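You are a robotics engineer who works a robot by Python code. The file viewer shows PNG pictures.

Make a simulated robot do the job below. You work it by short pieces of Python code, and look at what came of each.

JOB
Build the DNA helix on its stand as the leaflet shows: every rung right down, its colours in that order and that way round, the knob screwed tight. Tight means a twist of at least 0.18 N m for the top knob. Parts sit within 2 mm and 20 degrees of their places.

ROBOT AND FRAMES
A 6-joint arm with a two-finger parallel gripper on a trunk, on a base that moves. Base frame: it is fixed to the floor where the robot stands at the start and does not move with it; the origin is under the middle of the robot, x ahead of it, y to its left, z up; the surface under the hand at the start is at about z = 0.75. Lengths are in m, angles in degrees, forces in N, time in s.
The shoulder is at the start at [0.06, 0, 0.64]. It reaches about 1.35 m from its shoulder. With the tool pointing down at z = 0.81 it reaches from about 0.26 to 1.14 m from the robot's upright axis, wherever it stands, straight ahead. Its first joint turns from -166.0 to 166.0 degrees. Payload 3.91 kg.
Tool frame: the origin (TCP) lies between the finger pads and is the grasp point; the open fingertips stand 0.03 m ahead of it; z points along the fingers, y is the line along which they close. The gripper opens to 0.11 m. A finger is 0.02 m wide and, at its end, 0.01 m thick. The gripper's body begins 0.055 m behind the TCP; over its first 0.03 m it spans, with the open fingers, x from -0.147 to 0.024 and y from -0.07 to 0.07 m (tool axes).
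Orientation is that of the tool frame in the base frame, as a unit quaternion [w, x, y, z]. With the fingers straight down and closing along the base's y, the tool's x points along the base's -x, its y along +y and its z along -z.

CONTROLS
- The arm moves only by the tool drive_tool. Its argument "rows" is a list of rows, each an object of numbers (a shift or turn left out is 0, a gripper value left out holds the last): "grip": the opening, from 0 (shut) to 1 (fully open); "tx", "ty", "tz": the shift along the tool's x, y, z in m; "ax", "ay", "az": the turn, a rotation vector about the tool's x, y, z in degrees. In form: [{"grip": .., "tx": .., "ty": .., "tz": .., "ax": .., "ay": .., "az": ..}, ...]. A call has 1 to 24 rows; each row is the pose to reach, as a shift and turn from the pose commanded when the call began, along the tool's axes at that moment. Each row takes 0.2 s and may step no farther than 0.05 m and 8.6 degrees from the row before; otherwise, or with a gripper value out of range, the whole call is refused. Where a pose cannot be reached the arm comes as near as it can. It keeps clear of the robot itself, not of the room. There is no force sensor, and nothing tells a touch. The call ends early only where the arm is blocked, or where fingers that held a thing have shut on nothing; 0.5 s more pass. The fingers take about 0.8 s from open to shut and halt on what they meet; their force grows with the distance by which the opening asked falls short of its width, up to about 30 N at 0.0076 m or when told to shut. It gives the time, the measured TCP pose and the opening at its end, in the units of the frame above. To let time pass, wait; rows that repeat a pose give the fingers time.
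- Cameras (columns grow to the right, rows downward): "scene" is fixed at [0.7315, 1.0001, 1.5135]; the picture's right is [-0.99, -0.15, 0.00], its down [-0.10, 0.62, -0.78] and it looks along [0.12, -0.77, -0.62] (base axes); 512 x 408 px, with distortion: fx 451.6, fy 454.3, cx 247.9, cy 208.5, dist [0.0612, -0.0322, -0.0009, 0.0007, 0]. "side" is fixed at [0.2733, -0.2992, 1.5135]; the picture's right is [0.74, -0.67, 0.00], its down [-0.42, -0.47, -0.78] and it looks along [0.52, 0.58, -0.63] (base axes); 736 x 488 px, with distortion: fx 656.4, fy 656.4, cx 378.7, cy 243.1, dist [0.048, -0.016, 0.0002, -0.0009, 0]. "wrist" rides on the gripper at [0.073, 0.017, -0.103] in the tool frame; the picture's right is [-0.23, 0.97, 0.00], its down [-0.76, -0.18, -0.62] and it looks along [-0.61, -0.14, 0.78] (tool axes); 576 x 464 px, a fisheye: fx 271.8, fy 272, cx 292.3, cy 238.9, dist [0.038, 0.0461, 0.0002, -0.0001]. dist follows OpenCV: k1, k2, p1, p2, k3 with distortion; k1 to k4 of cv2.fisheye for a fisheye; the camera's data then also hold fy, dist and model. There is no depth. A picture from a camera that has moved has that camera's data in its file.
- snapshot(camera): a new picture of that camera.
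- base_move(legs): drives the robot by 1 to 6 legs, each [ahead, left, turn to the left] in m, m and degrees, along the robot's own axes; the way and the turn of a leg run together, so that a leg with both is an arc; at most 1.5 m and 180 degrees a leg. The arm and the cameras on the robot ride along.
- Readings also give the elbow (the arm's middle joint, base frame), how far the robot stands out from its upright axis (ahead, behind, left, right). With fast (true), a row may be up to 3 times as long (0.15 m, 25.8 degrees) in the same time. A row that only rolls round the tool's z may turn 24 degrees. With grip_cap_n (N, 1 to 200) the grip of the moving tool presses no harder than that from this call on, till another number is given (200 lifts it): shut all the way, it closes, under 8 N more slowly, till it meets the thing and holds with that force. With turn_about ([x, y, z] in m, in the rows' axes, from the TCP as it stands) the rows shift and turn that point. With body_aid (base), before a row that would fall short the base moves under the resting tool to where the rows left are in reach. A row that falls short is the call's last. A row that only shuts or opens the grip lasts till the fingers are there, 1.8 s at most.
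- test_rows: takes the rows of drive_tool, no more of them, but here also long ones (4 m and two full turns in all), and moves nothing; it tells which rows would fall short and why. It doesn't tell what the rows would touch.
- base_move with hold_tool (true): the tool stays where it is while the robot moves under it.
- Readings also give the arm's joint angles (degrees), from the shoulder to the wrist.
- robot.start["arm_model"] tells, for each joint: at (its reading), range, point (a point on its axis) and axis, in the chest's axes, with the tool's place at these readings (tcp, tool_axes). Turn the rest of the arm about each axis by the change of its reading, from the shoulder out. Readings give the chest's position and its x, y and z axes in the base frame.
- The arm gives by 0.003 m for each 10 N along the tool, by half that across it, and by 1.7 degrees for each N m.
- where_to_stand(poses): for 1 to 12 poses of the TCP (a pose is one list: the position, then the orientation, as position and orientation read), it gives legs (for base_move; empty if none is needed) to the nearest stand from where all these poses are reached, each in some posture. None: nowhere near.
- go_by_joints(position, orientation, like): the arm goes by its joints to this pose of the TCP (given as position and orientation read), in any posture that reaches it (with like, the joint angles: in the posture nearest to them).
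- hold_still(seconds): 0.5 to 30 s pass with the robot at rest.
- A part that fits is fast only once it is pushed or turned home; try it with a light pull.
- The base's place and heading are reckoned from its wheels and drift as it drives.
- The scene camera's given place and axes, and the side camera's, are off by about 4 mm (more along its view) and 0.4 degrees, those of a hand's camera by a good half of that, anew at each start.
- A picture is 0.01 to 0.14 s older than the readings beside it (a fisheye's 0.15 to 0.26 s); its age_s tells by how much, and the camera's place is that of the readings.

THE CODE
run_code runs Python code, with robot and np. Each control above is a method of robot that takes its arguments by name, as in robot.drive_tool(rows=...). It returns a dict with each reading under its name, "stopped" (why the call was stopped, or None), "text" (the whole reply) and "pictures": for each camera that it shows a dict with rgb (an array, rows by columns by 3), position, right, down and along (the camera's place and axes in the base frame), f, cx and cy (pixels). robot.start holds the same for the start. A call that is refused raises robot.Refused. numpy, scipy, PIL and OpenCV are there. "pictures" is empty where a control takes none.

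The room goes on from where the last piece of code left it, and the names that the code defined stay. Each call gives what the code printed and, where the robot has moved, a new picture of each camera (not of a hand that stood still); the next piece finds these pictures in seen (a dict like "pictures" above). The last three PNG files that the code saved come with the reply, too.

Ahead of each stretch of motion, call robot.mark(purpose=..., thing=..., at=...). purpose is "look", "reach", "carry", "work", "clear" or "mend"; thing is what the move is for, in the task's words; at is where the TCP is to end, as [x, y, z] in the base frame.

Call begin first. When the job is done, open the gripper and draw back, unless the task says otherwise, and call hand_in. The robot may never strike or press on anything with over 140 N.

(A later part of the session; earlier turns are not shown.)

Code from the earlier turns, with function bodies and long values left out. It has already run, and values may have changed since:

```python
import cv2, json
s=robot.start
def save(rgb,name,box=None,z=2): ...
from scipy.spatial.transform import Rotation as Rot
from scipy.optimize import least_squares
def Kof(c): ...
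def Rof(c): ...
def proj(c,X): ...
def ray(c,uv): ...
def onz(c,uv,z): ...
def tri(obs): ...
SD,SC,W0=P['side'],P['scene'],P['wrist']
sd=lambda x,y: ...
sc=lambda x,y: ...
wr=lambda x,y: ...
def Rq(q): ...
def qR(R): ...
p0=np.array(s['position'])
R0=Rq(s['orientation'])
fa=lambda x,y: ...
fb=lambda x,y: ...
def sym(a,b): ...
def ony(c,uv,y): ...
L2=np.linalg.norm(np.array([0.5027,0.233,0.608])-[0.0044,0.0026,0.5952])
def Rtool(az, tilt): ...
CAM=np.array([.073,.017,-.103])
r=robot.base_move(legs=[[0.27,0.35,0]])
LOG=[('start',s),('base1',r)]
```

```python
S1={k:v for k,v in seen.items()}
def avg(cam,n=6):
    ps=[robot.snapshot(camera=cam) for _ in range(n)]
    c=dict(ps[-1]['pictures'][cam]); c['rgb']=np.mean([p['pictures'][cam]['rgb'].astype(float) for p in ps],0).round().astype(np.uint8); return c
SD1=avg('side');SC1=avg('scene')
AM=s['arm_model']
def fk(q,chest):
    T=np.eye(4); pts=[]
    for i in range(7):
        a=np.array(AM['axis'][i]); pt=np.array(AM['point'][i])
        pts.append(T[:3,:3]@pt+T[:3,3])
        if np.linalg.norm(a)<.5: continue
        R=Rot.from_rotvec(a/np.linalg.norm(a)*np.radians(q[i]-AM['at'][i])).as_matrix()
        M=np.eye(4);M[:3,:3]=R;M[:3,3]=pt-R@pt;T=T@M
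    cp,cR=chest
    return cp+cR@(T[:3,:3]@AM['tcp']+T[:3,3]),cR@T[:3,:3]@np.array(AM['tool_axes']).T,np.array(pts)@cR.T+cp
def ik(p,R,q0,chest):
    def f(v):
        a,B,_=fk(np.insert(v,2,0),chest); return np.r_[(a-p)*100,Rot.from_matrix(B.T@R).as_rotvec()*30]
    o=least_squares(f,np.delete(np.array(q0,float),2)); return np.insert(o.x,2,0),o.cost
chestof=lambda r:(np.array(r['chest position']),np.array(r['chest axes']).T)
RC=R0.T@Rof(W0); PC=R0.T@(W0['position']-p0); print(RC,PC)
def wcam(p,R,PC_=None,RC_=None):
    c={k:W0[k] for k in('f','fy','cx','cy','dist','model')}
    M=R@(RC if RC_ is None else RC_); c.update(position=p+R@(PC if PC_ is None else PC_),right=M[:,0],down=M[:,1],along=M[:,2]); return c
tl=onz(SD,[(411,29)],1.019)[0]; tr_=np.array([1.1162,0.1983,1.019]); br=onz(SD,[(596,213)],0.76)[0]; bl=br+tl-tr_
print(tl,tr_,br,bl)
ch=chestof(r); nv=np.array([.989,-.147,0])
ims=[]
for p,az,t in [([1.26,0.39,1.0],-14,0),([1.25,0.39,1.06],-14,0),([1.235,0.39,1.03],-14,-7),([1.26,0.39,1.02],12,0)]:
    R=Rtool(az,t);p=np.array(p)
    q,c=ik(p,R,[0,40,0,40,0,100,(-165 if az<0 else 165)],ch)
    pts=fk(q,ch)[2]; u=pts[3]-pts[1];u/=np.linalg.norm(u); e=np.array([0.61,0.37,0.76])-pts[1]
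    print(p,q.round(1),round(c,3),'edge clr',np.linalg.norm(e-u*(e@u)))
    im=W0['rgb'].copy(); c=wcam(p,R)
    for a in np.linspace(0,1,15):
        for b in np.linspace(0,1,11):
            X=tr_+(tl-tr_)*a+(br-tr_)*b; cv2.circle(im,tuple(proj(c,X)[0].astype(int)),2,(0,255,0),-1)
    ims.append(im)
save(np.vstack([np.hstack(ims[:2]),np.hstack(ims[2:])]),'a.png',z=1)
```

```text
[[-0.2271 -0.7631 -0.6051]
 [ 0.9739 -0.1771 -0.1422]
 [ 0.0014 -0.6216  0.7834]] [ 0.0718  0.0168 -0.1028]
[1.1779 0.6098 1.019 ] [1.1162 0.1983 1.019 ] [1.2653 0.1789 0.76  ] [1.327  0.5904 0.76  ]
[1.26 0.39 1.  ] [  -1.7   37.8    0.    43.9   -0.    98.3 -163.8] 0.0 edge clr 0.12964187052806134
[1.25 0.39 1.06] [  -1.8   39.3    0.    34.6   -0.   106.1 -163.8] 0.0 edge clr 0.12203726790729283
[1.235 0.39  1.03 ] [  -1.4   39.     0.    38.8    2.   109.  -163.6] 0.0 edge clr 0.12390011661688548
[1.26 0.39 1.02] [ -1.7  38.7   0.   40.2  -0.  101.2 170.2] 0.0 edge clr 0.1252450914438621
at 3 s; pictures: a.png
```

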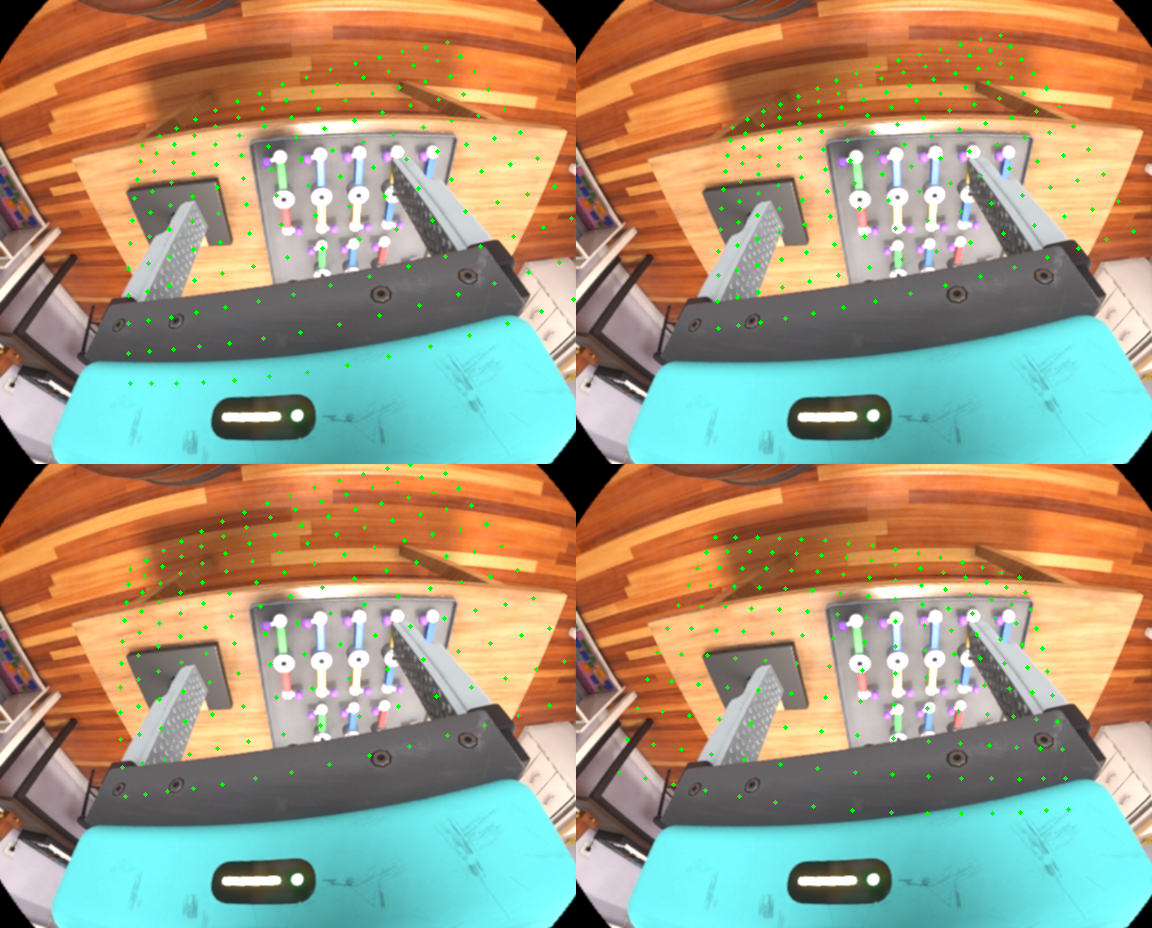

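```python
from scipy.interpolate import PchipInterpolator
CMD={'p':np.array(r['position']),'R':Rq(r['orientation']),'az':180.4,'t':0.0,'g':1.0}
def plan(wps,step=0.045,ang=8.2,ease=True,nmin=1):
    # wps: list of (pos, az, tilt, grip); smooth path from the commanded pose
    V=[np.r_[CMD['p'],CMD['az'],CMD['t'],CMD['g']]]
    for w in wps: V.append(np.r_[w[0],w[1],w[2],V[-1][5] if len(w)<4 or w[3] is None else w[3]])
    V=np.array(V)
    cost=lambda D:np.maximum(np.linalg.norm(D[:,:3],axis=1)/step,np.hypot(D[:,3],D[:,4])/ang)
    u=np.r_[0,np.cumsum(np.maximum(cost(np.diff(V,axis=0)),1e-3))]
    f=PchipInterpolator(u,V,axis=0); uu=np.linspace(0,u[-1],600); VV=f(uu)
    L=np.r_[0,np.cumsum(cost(np.diff(VV,axis=0))+1e-9)]
    n=nmin
    while True:
        w=np.ones(n)
        if ease and n>=3: w[0]=.6;w[-1]=.35; w[-2]=min(w[-2],.8)
        if w.sum()>=L[-1]: break
        n+=1
    return f(np.interp(np.cumsum(w)/w.sum()*L[-1],L,uu))
def torows(VV):
    rows=[]
    for v in VV:
        d=CMD['R'].T@(v[:3]-CMD['p']); a=Rot.from_matrix(CMD['R'].T@Rtool(v[3],v[4])).as_rotvec(degrees=True)
        rows.append(dict(grip=float(np.clip(v[5],0,1)),tx=d[0],ty=d[1],tz=d[2],ax=a[0],ay=a[1],az=a[2]))
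    return [{k:float(x) for k,x in w.items()} for w in rows]
def run(VV,name='',**kw):
    global r
    for i in range(0,len(VV),24):
        part=VV[i:i+24]; r=robot.drive_tool(rows=torows(part),**kw); v=part[-1]
        if r['stopped']:
            print('STOPPED',r['text']); LOG.append((name+'!',r)); raise RuntimeError(r['stopped'])
        CMD.update(p=v[:3].copy(),R=Rtool(v[3],v[4]),az=v[3],t=v[4],g=float(np.clip(v[5],0,1)))
    r['cmd']=dict(CMD); LOG.append((name,r))
    e=np.array(r['position'])-CMD['p']; ea=Rot.from_matrix(Rq(r['orientation'])@CMD['R'].T).as_rotvec(degrees=True)
    print(name,'t',r['time'],'pos',r['position'],'err mm',(e*1000).round(1),'deg',ea.round(2),'w',r['gripper_width'],'q',r['joint angles'])
    return r
VV=plan([([1.05,0.45,1.09],290,0),([1.17,0.40,1.088],330,-2),([1.25,0.39,1.035],346,-6)],ang=8.4)
print(len(VV)); tst=robot.test_rows(rows=torows(VV)); print(tst['text'])
q=r['joint angles']
for v in VV:
    q,c=ik(v[:3],Rtool(v[3],v[4]),q,ch)
    pts=fk(q,ch)[2]; u=pts[3]-pts[1];u/=np.linalg.norm(u); e=np.array([0.61,0.37,0.76])-pts[1]
print(q,np.linalg.norm(e-u*(e@u)))
if abs(q[5])<114 and np.linalg.norm(e-u*(e@u))>0.11:
    robot.mark(purpose="look",thing="leaflet",at=[1.25,0.39,1.035])
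    run(VV,'leaf')
```

```text
22
would fall short: row 20, 21, 22 (row 20: the arm would meet the robot's body; short by 0.01 m and 2.0 degrees; no clear posture reaches the last pose from here; it does with the base 0.1 m ahead and 0.0 to the left; it does with the tool turned by [15.0, -26.0, -2.0] degrees about the base axes; with body_aid the robot looks for a place from which the rows are in reach)
[  -1.3921   41.6899    0.       33.2486    1.735   110.8442 -163.5922] 0.11036013839090397
leaf t 7.3 pos [1.2009, 0.3946, 1.0707] err mm [-49.1   4.6  35.7] deg [-0.64 -2.04 -8.85] w 0.1102 q [-1.8, 32.7, 0.0, 44.3, 1.6, 106.1, -154.4]
at 7 s; pictures: scene, wrist, side
```

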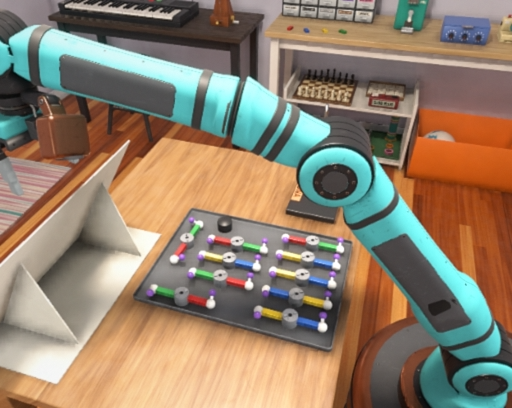

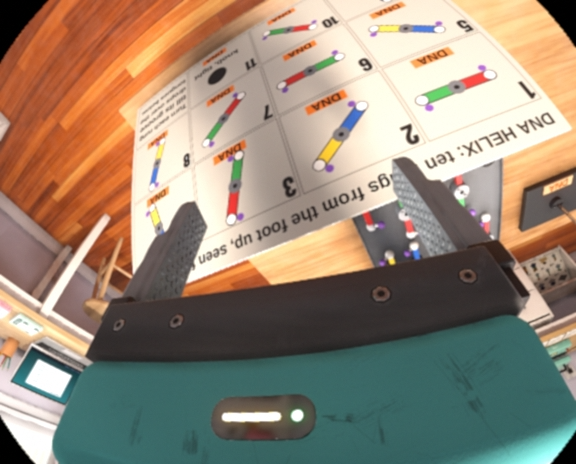

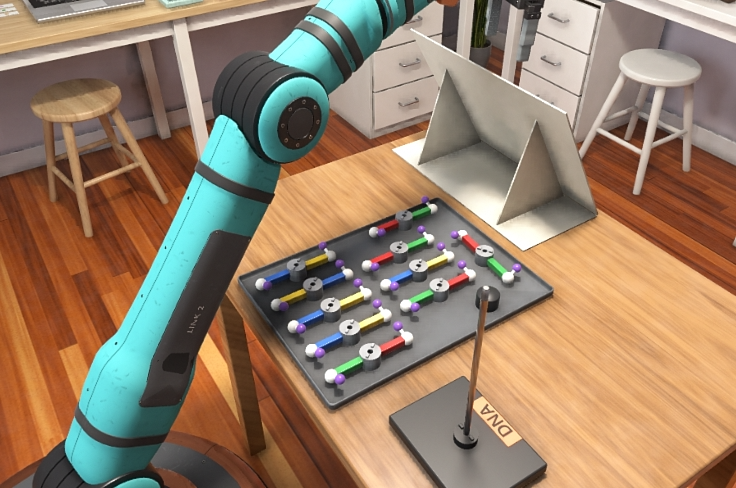

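```python
print(r['text'])
WL=avg('wrist',10)
def rect(c,o,ex,ey,w,h):
    a,b=np.meshgrid((np.arange(w)+.5)/w,(np.arange(h)+.5)/h)
    X=o+a[...,None]*ex+b[...,None]*ey
    uv=proj(c,X.reshape(-1,3)).reshape(h,w,2).astype(np.float32)
    return cv2.remap(c['rgb'],uv[...,0],uv[...,1],cv2.INTER_CUBIC)
ex=tl-tr_;ey=br-tr_
save(rect(WL,tr_-.05*ex-.05*ey,ex*1.1,ey*1.1,1400,1000),'a.png',z=1)
save(WL['rgb'][::-1,::-1],'b.png',(0,170,480,464),3)
```

```text
time: 7.3
position: [1.2009, 0.3946, 1.0707]
orientation: [-0.007, 0.98, -0.198, -0.033]
gripper_width: 0.1102
joint angles: [-1.8, 32.7, 0.0, 44.3, 1.6, 106.1, -154.4]
elbow: [0.6846, 0.3708, 1.1154]
out of reach, approached as far as the arm can: row 20 (row 20: the arm would meet the robot's body; short by 0.01 m and 2.0 degrees)
joints allow a turn about the tool's z of: [300.0, 0.0]
robot x, y, heading: [0.2687, 0.3547, 0.3]
stands out: [1.03, 0.304, 0.305, 0.305]
chest position: [0.3294, 0.3551, 0.6393]
chest axes: [[1.0, 0.0083, -0.0052], [-0.0083, 1.0, -0.0001], [0.0052, 0.0002, 1.0]]
at 7 s; pictures: a.png, b.png
```

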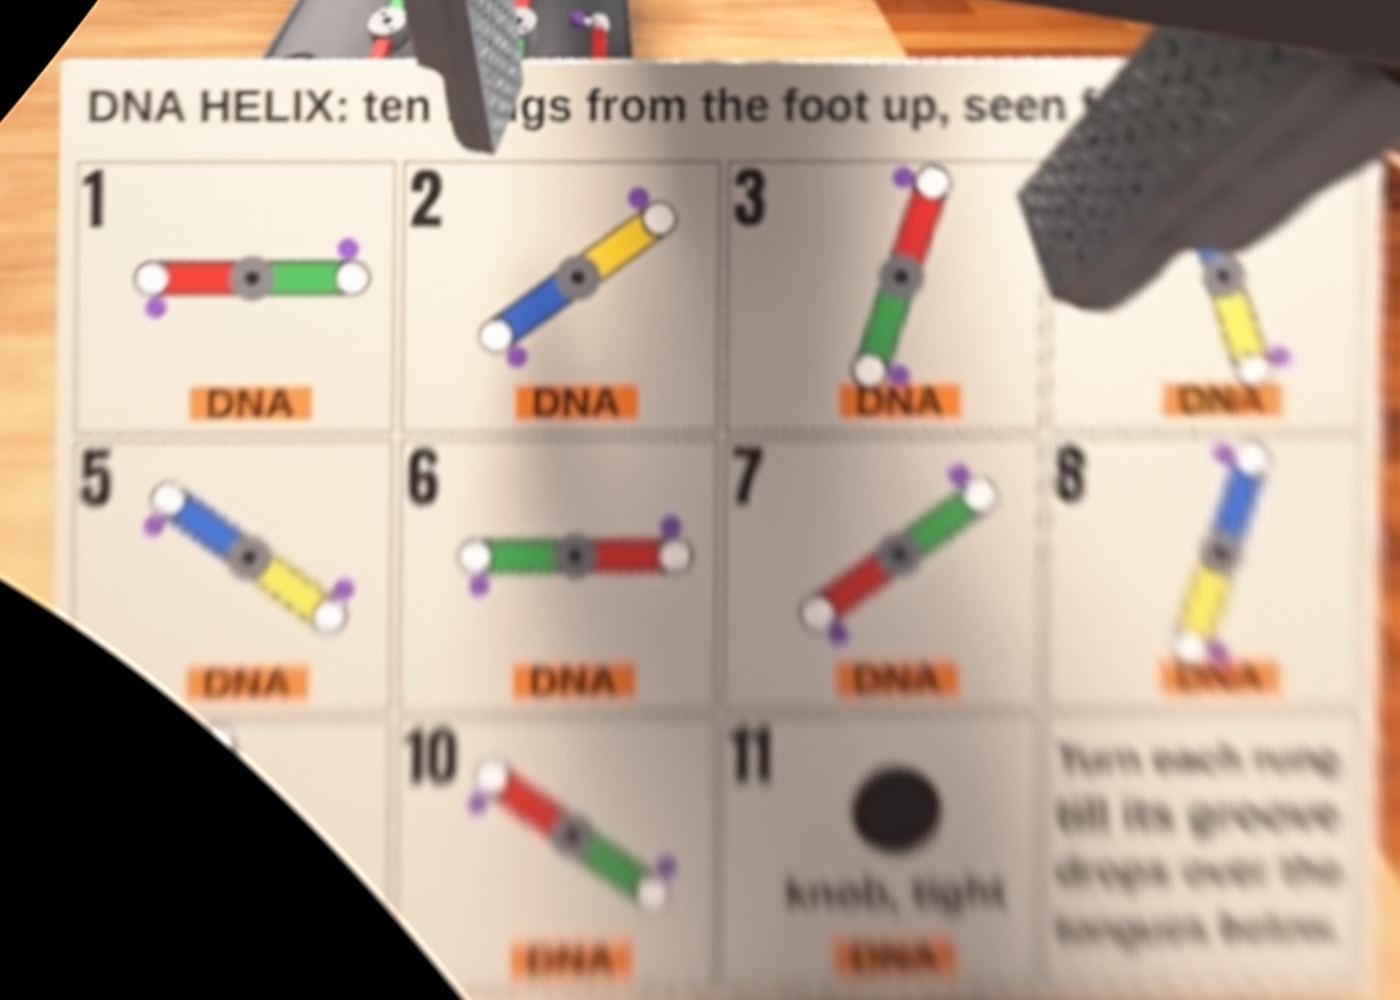

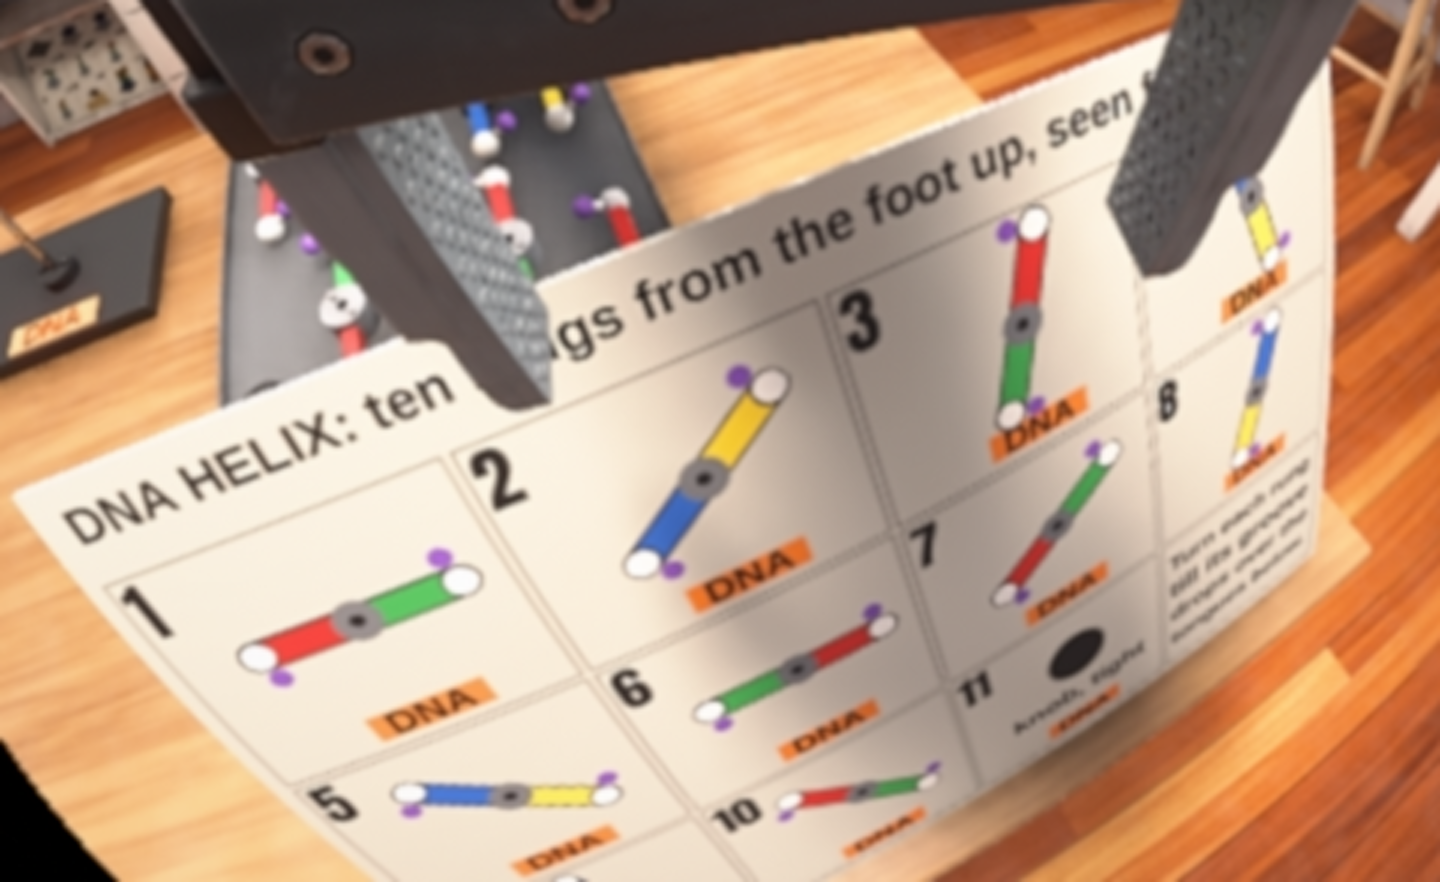

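```python
def azt(R,near):
    az=np.degrees(np.arctan2(-R[0,1]*-1,R[1,1]*-1)); az+=360*np.round((near-az)/360)
    return az,np.degrees(np.arcsin(R[2,0]))
def sync(r,near=None):
    R=Rq(r['orientation']); az,t=azt(R,CMD['az'] if near is None else near)
    CMD.update(p=np.array(r['position']),R=R,az=az,t=t)
def run(VV,name='',**kw):
    global r
    for i in range(0,len(VV),24):
        part=VV[i:i+24]; rows=torows(part); v=part[-1]
        tt=robot.test_rows(rows=rows)['text']
        if 'would fall short: row' in tt: raise RuntimeError('not moved: '+tt)
        r=robot.drive_tool(rows=rows,**kw)
        if r['stopped'] or 'out of reach' in r['text']:
            print('STOPPED',r['text']); LOG.append((name+'!',r)); sync(r,v[3]); raise RuntimeError(r['stopped'])
        CMD.update(p=v[:3].copy(),R=Rtool(v[3],v[4]),az=v[3],t=v[4],g=float(np.clip(v[5],0,1)))
    r['cmd']=dict(CMD); LOG.append((name,r))
    e=np.array(r['position'])-CMD['p']; ea=Rot.from_matrix(Rq(r['orientation'])@CMD['R'].T).as_rotvec(degrees=True)
    print(name,'t',r['time'],'pos',r['position'],'err mm',(e*1000).round(1),'deg',ea.round(2),'w',r['gripper_width'],'q',r['joint angles'])
    return r
sync(r,-20); print(CMD)
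print('orange box',onz(SC,[(408,178),(511,192)],0))
P9=tr_+.13*ex+.83*ey; HD=tr_+.88*ex+.05*ey
pp=np.array([1.205,0.385,1.085]); c=wcam(pp,Rtool(-19,14)); print(proj(c,[P9,HD]))
VV=plan([(pp,-19,14)],ang=6)
print(robot.test_rows(rows=torows(VV))['text'])
robot.mark(purpose="look",thing="leaflet",at=list(pp))
run(VV,'leaf2')
WL2=avg('wrist',10)
save(rect(WL2,tr_-.05*ex-.05*ey,ex*1.1,ey*1.1,1400,1000),'a.png',z=1)
```

```text
{'p': array([1.2009, 0.3946, 1.0707]), 'R': array([[ 0.9195, -0.3883, -0.0619],
       [-0.3873, -0.9216,  0.0268],
       [-0.0674, -0.0007, -0.9977]]), 'az': np.float64(-22.845901601132145), 't': np.float64(-3.8647795031872745), 'g': 1.0}
orange box [[ 0.1492 -1.2934  0.    ]
 [-0.3878 -1.238   0.    ]]
[[379.1293  75.6317]
 [164.0753 300.1799]]
every row is in reach
leaf2 t 9.3 pos [1.2045, 0.3839, 1.0859] err mm [-0.5 -1.1  0.9] deg [-0.01 -0.33 -0.25] w 0.1102 q [-2.8, 25.0, 0.0, 55.9, -5.4, 85.5, -157.8]
at 9 s; pictures: scene, wrist, side, a.png
```

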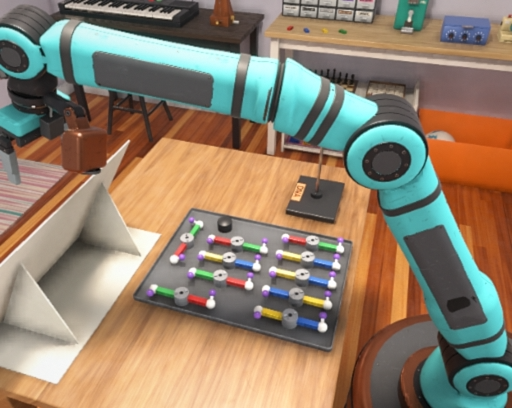

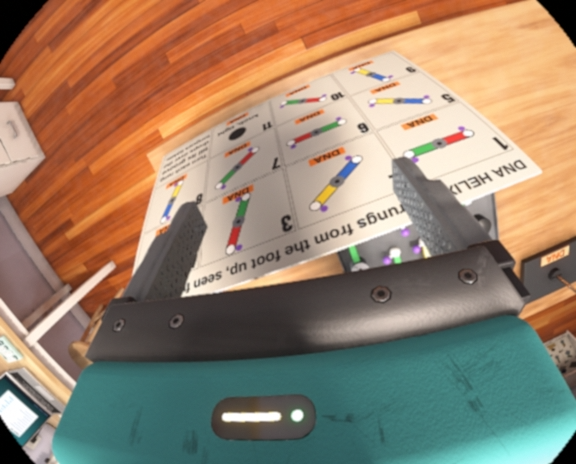

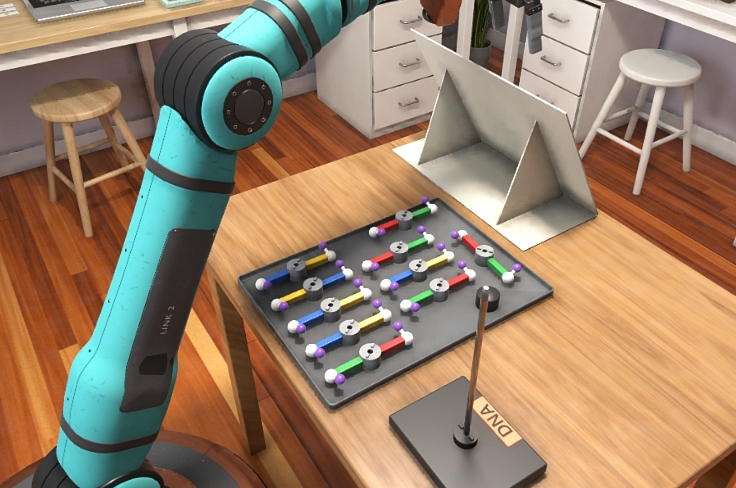

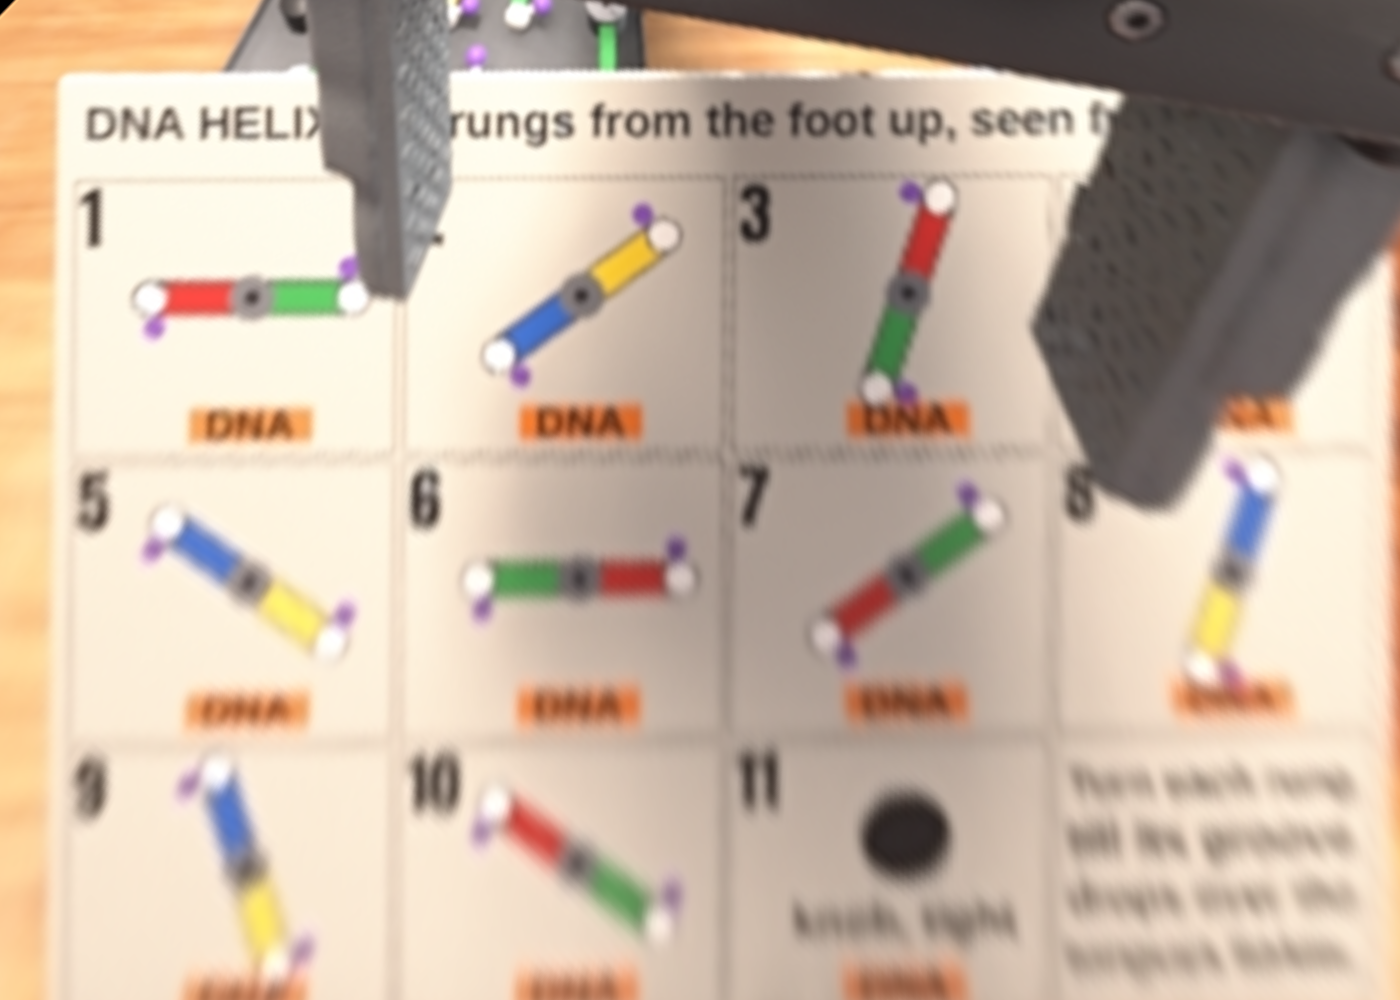

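```python
save(SD1['rgb'],'a.png',(240,230,430,400),8)
H={0:(0.7009,0.1915),1:(0.7092,0.2487),2:(0.7179,0.3057),3:(0.7267,0.3626),4:(0.7355,0.4198),5:(0.8783,0.2225),6:(0.8868,0.2801),7:(0.8955,0.3365),8:(0.9662,0.3985),9:(0.9988,0.2303)}
for n,(a,b) in {'wn':((443,823),(1101,696)),'wf':((749,672),(827,639)),'pn':((480,835),(1102,650)),'pf':((712,624),(826,650)),
 'wn2':((295,626),(1060,872)),'wf2':((582,491),(765,803)),'pn2':((323,634),(1063,822)),'pf2':((550,450),(762,819))}.items():
    print(n,*tri([(SD,sd(*a)),(SC,sc(*b))]))
def top(c,ctr,z,half=0.09,px=900,az=-8.5):
    e1=np.array([np.cos(np.radians(az)),np.sin(np.radians(az)),0]);e2=np.array([e1[1],-e1[0],0])
    return rect(c,np.array([ctr[0],ctr[1],z])-half*e1-half*e2,2*half*e1,2*half*e2,px,px)
save(np.hstack([top(W0,H[1],0.778),top(SD1,H[1],0.7835)]),'b.png',z=1)
ROD=np.array([0.699,0.004])
def gp(h,zc,az,t,d=0.042,zg=0.022):
    R=Rtool(az,t); u=np.array([np.cos(np.radians(az)),np.sin(np.radians(az)),0])
    return np.array([h[0],h[1],zc])-d*u-zg*R[:,2]
def segd(a,b,c,d):
    s_=np.linspace(0,1,80)[:,None]; A=a+(b-a)*s_;B=c+(d-c)*s_
    return np.linalg.norm(A[:,None]-B[None],axis=2).min()
chb=(np.array([0.12,-0.2,0.639]),np.eye(3))
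def show(n,h,zc,az,t):
    p=gp(h,zc,az,t); j1=-np.degrees(np.arctan2(p[1]+.2,p[0]-.12))
    q,c=ik(p,Rtool(az,t),[j1,15,0,100,0,50,-180-az-j1],chb); pts=fk(q,chb)[2]
    print(n,az,q.round(0),round(c,3),'rod-forearm %.3f'%segd(pts[4],pts[5],np.r_[ROD,.78],np.r_[ROD,1.04]))
for k in range(9): show('h%d'%k,H[k],0.772,-8.5,25)
show('h4far',H[4],0.772,-188.5,20);show('h9',H[9],0.772,-278.5,20);show('h9',H[9],0.772,-98.5,20)
for k,az in enumerate([-98.5,-62.5,-26.5,9.5,-134.5,-98.5,-62.5,-26.5,9.5,-134.5]):
    show('r%d'%(k+1),ROD,0.7955+.024*k,az,25); show('  top',ROD,1.08,az,25)
```

```text
wn [0.6345 0.2014 0.7721] [array([ 1.96, -0.97]), array([1.19, 0.64])]
wf [0.7663 0.1812 0.7715] [array([ 1.35, -0.84]), array([0.82, 0.58])]
pn [0.6355 0.1812 0.783 ] [array([ 1.9 , -0.96]), array([1.13, 0.61])]
pf [0.7656 0.2012 0.7826] [array([ 1.33, -0.82]), array([0.83, 0.58])]
wn2 [0.6524 0.3151 0.7724] [array([ 1.86, -0.84]), array([1.31, 0.7 ])]
wf2 [0.7833 0.2968 0.7743] [array([ 1.52, -0.9 ]), array([1.07, 0.74])]
pn2 [0.6525 0.2957 0.7831] [array([ 1.91, -0.89]), array([1.31, 0.71])]
pf2 [0.7828 0.316  0.7842] [array([ 1.52, -0.89]), array([1.1 , 0.76])]
h0 -8.5 [ -43.    7.    0.  115.  -27.   46. -112.] 0.0 rod-forearm 0.244
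h1 -8.5 [ -46.   11.    0.  109.  -27.   48. -109.] 0.0 rod-forearm 0.275
h2 -8.5 [ -49.   15.    0.  104.  -27.   50. -107.] 0.0 rod-forearm 0.302
h3 -8.5 [ -51.   20.    0.   97.  -27.   53. -106.] 0.0 rod-forearm 0.326
h4 -8.5 [ -53.   24.    0.   90.  -27.   56. -105.] 0.0 rod-forearm 0.348
h5 -8.5 [ -35.   21.    0.   95.  -23.   48. -123.] 0.0 rod-forearm 0.171
h6 -8.5 [ -38.   25.    0.   90.  -23.   51. -121.] 0.0 rod-forearm 0.204
h7 -8.5 [ -41.   29.    0.   83.  -23.   54. -119.] 0.0 rod-forearm 0.232
h8 -8.5 [ -41.   38.    0.   67.  -22.   60. -122.] 0.0 rod-forearm 0.230
h4far -188.5 [-39.  39.   0.  65.  15.  90.  46.] 0.0 rod-forearm 0.213
h9 -278.5 [-20.  35.   0.  71.  19.  65. 111.] 0.0 rod-forearm 0.034
h9 -98.5 [-31.  54.   0.  38. -15. 101. -51.] 0.0 rod-forearm 0.151
r1 -98.5 [-30.  13.   0. 103. -20.  80. -46.] 0.0 rod-forearm 0.109
  top -98.5 [-30.  10.   0.  78. -20. 107. -56.] 0.0 rod-forearm 0.265
r2 -62.5 [-32.   5.   0. 111. -27.  68. -74.] 0.0 rod-forearm 0.137
  top -62.5 [-32.   2.   0.  87. -25.  93. -86.] 0.0 rod-forearm 0.281
r3 -26.5 [ -30.   -3.    0.  118.  -26.   54. -110.] 0.0 rod-forearm 0.138
  top -26.5 [ -30.   -6.    0.   96.  -21.   77. -121.] 0.0 rod-forearm 0.282
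r4 9.5 [ -22.   -9.    0.  121.   -8.   44. -163.] 0.0 rod-forearm 0.142
  top 9.5 [ -22.  -11.    0.  100.   -6.   67. -166.] 0.0 rod-forearm 0.282
r5 -134.5 [-24.  16.   0.  90.  -9.  98. -21.] 0.0 rod-forearm 0.103
  top -134.5 [-24.  15.   0.  71. -10. 117. -24.] 0.0 rod-forearm 0.241
r6 -98.5 [-30.  10.   0.  95. -19.  91. -50.] 0.0 rod-forearm 0.148
  top -98.5 [-30.  10.   0.  78. -20. 107. -56.] 0.0 rod-forearm 0.265
r7 -62.5 [-32.   2.   0. 102. -25.  80. -80.] 0.0 rod-forearm 0.173
  top -62.5 [-32.   2.   0.  87. -25.  93. -86.] 0.0 rod-forearm 0.281
r8 -26.5 [ -30.   -6.    0.  108.  -23.   66. -116.] 0.0 rod-forearm 0.189
  top -26.5 [ -30.   -6.    0.   96.  -21.   77. -121.] 0.0 rod-forearm 0.282
r9 9.5 [ -22.  -11.    0.  110.   -6.   57. -165.] 0.0 rod-forearm 0.206
  top 9.5 [ -22.  -11.    0.  100.   -6.   67. -166.] 0.0 rod-forearm 0.282
r10 -134.5 [-24.  15.   0.  79.  -9. 110. -23.] 0.0 rod-forearm 0.191
  top -134.5 [-24.  15.   0.  71. -10. 117. -24.] 0.0 rod-forearm 0.241
at 9 s; pictures: a.png, b.png
```

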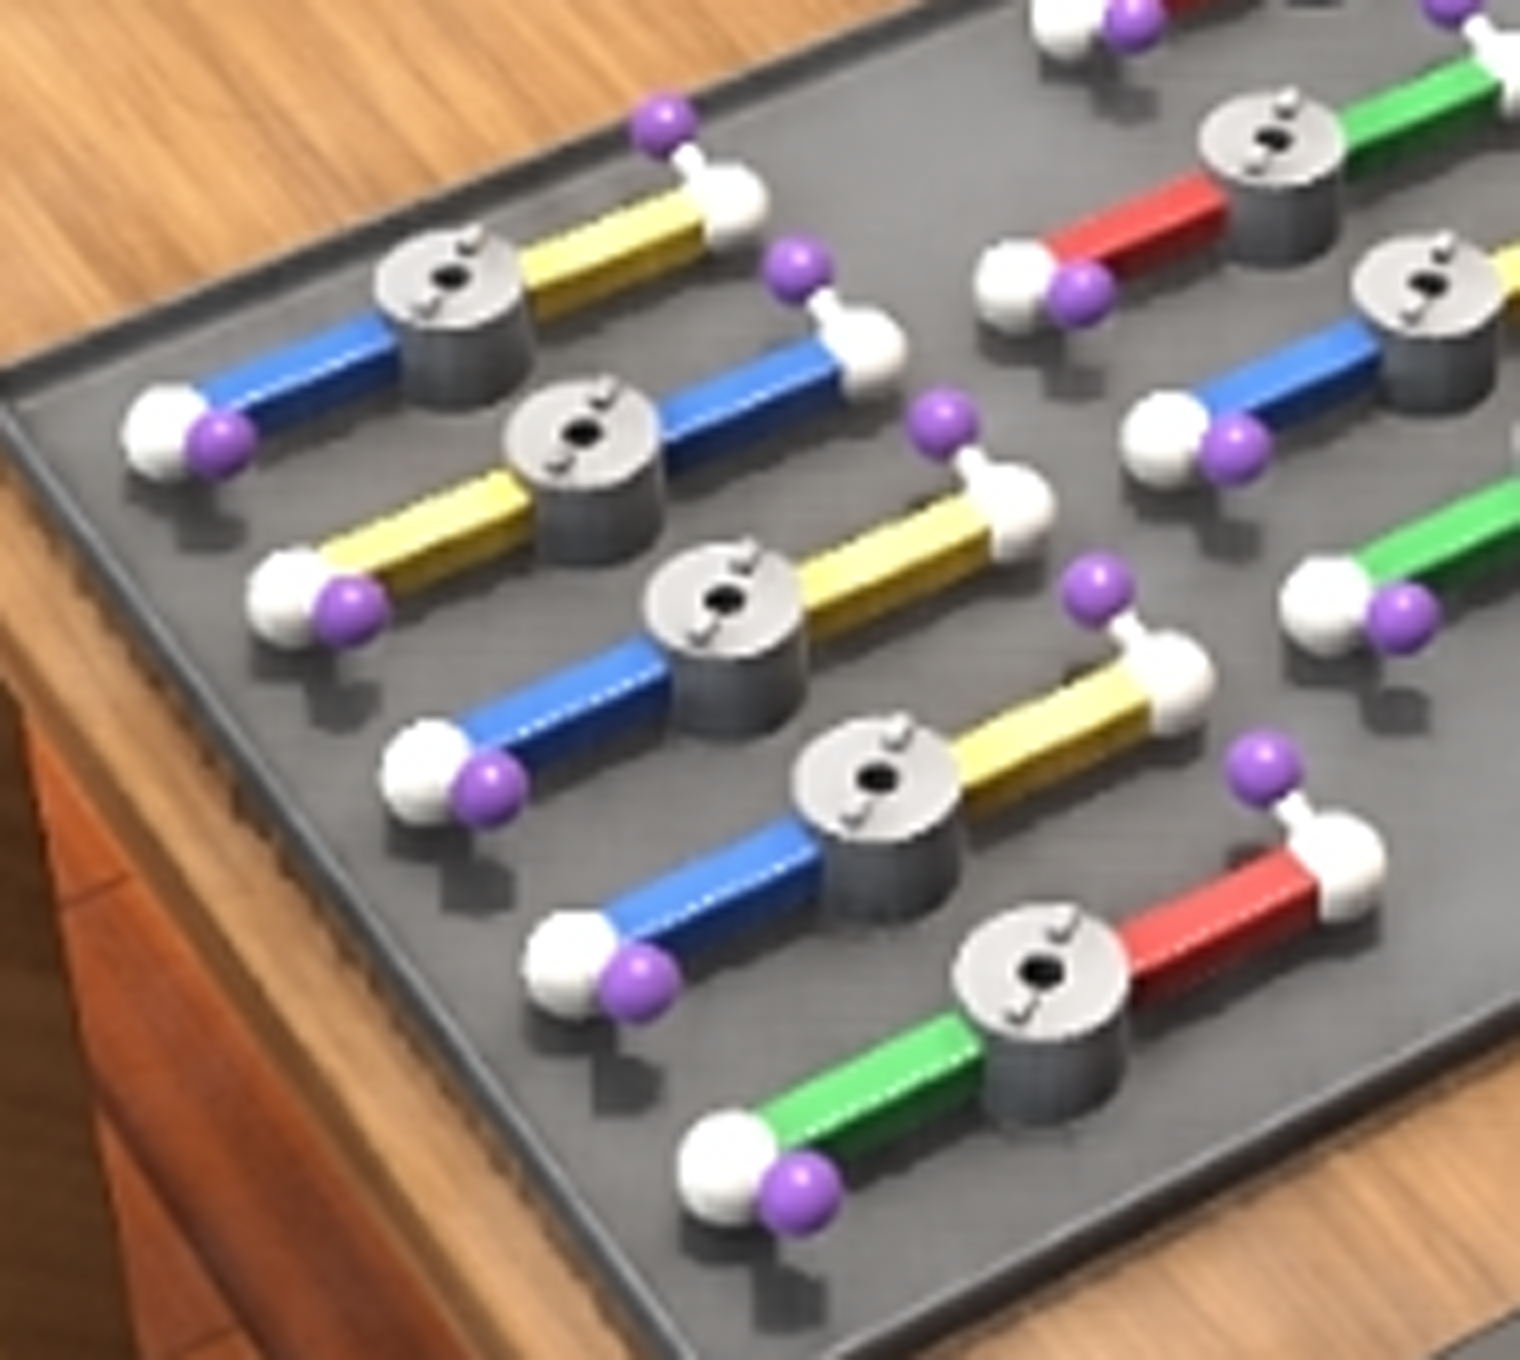

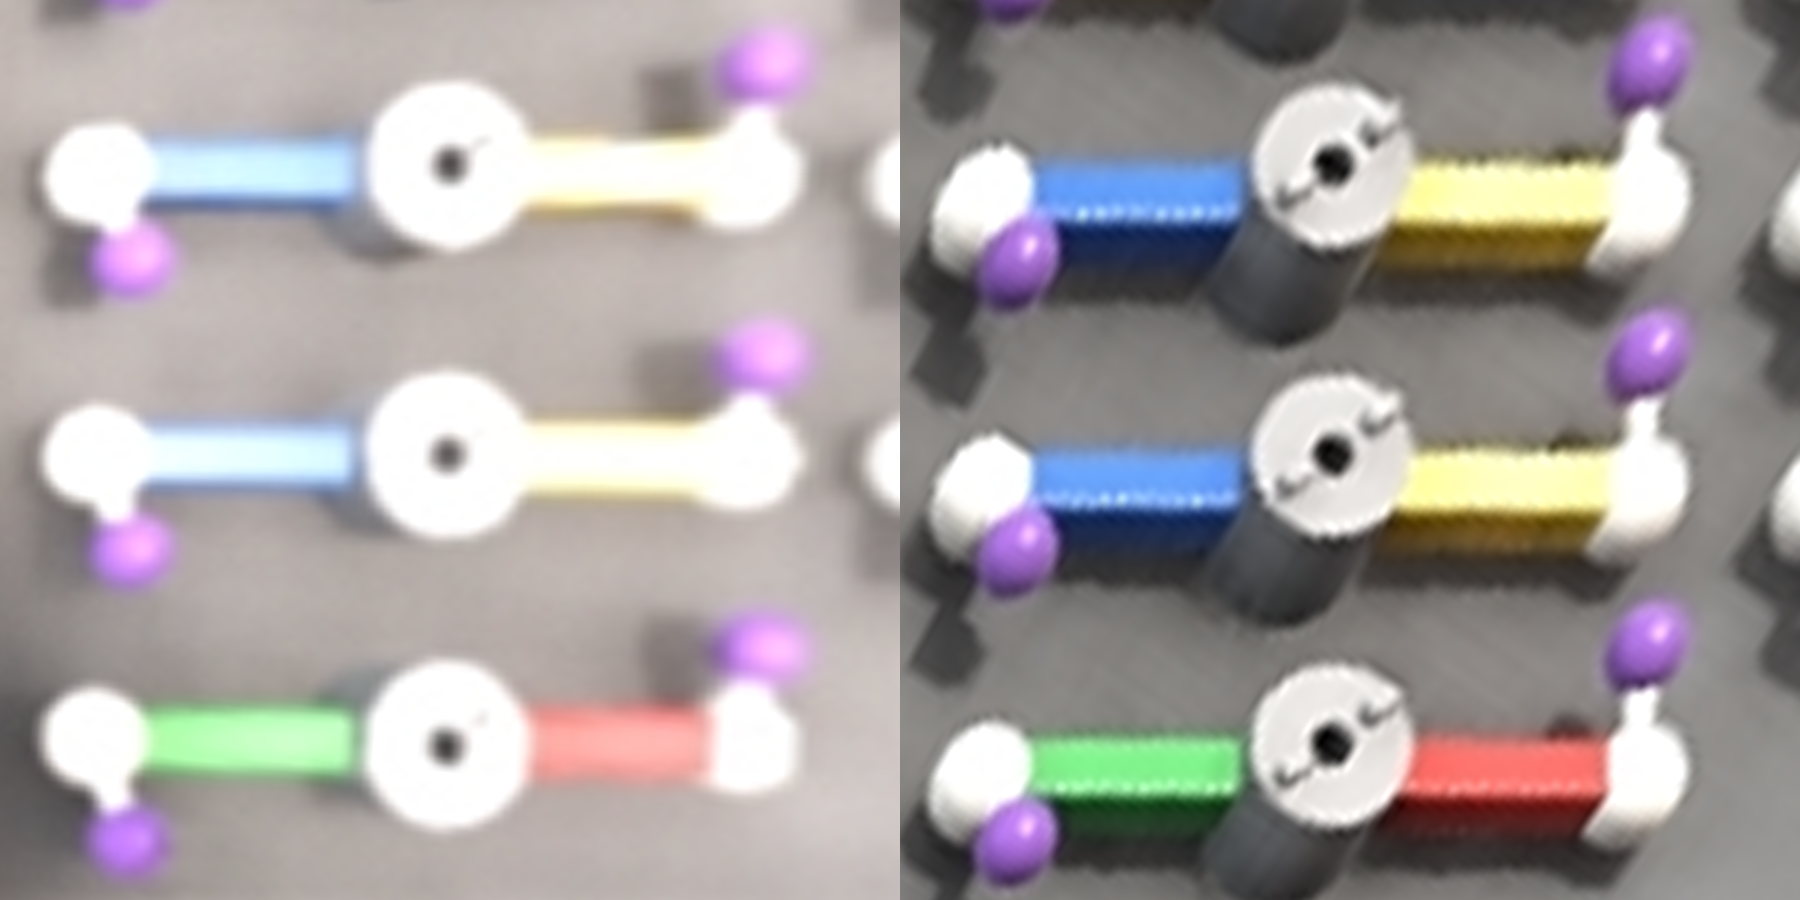

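```python
robot.mark(purpose="reach",thing="rung 1 (red-green)",at=[0.95,0.13,1.086])
r=robot.base_move(legs=[[-0.291,-0.534,20]])
print(r['text']); LOG.append(('base2',r)); sync(r,0); print(CMD)
OBS=[]
def look(name,cams=('wrist',),n=6):
    o={'name':name,'cmd':dict(CMD)}
    for c in cams: o[c]=avg(c,n)
    o['p']=np.array(r['position']);o['R']=Rq(r['orientation']);o['w']=r['gripper_width'];o['q']=r['joint angles']
    OBS.append(o); return o
o=look('base2',('wrist','side','scene'))
print({k:v for k,v in robot.snapshot(camera='wrist').items() if k!='pictures'})
print({k:v for k,v in o['wrist'].items() if k!='rgb'})
```

```text
time: 12.8
position: [0.945, 0.1416, 1.0868]
orientation: [-0.002, 0.992, 0.015, 0.125]
gripper_width: 0.1102
joint angles: [-2.8, 25.1, 0.0, 55.9, -5.4, 85.6, -157.8]
elbow: [0.403, -0.0845, 1.1583]
robot x, y, heading: [0.0801, -0.2226, 21.3]
stands out: [1.0, 0.304, 0.305, 0.305]
chest position: [0.1383, -0.2002, 0.6403]
chest axes: [[0.9308, 0.3655, -0.0052], [-0.3655, 0.9308, -0.0004], [0.0047, 0.0022, 1.0]]
{'p': array([0.945 , 0.1416, 1.0868]), 'R': array([[ 0.9683,  0.0303,  0.248 ],
       [ 0.0293, -0.9995,  0.0077],
       [ 0.2481, -0.0002, -0.9687]]), 'az': np.float64(1.7341772772252986), 't': np.float64(14.363945777415458), 'g': 1.0}
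{'stopped': None, 'text': 'taken', 'taken': ''}
{'position': array([0.9916, 0.1261, 1.2028]), 'right': array([-0.1904, -0.9801, -0.0557]), 'down': array([-0.8972,  0.1507,  0.415 ]), 'along': array([-0.3983,  0.129 , -0.9081]), 'f': 271.8, 'cx': 292.3, 'cy': 238.9, 'fy': 272.0, 'dist': array([ 0.038 ,  0.0461,  0.0002, -0.0001]), 'model': 'fisheye', 'age_s': 0.24}
at 13 s; pictures: scene, wrist, side
```

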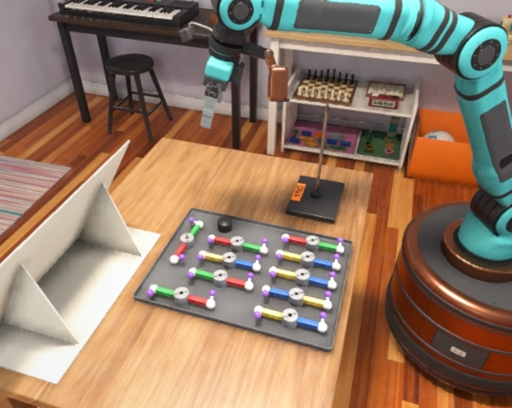

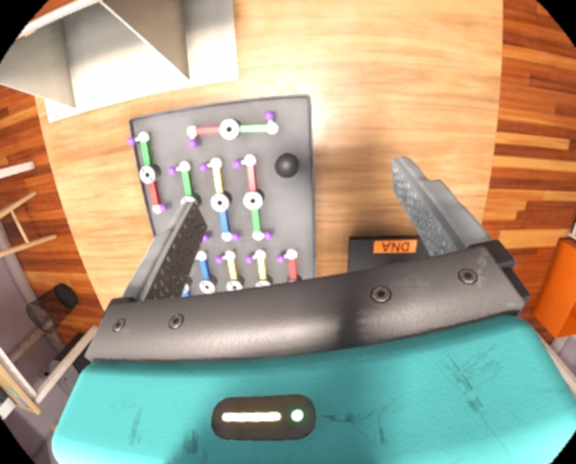

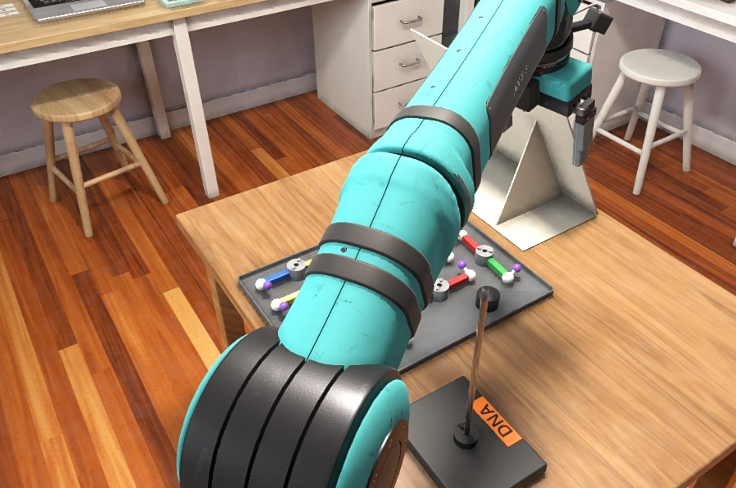

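```python
for pp in ([0.72,0.13,1.04],[0.70,0.13,1.04],[0.69,0.135,1.04]):
    c=wcam(np.array(pp),Rtool(-8.5,23)); print(pp,proj(c,[[.699,.004,1.04],[.699,.004,.784],[.70,.19,.784]]).round().tolist())
robot.mark(purpose="reach",thing="rung 1 (red-green)",at=[0.655,0.198,0.794])
run(plan([([0.80,0.135,1.08],-4,19,0.6),([0.69,0.135,1.04],-8.5,23,0.33)]),'way1')
o=look('way1',('wrist','side','scene'))
save(o['wrist']['rgb'],'a.png',(0,0,576,320),3)
```

```text
[0.72, 0.13, 1.04] [[535.0, 187.0], [399.0, 169.0], [274.0, 211.0]]
[0.7, 0.13, 1.04] [[529.0, 149.0], [395.0, 155.0], [269.0, 198.0]]
[0.69, 0.135, 1.04] [[532.0, 127.0], [396.0, 147.0], [270.0, 191.0]]
way1 t 15.6 pos [0.6908, 0.1321, 1.0406] err mm [ 0.8 -2.9  0.6] deg [-0.04 -0.02  0.06] w 0.0362 q [-14.7, -1.0, 0.0, 96.1, -17.2, 68.9, -131.5]
at 16 s; pictures: scene, wrist, side, a.png
```

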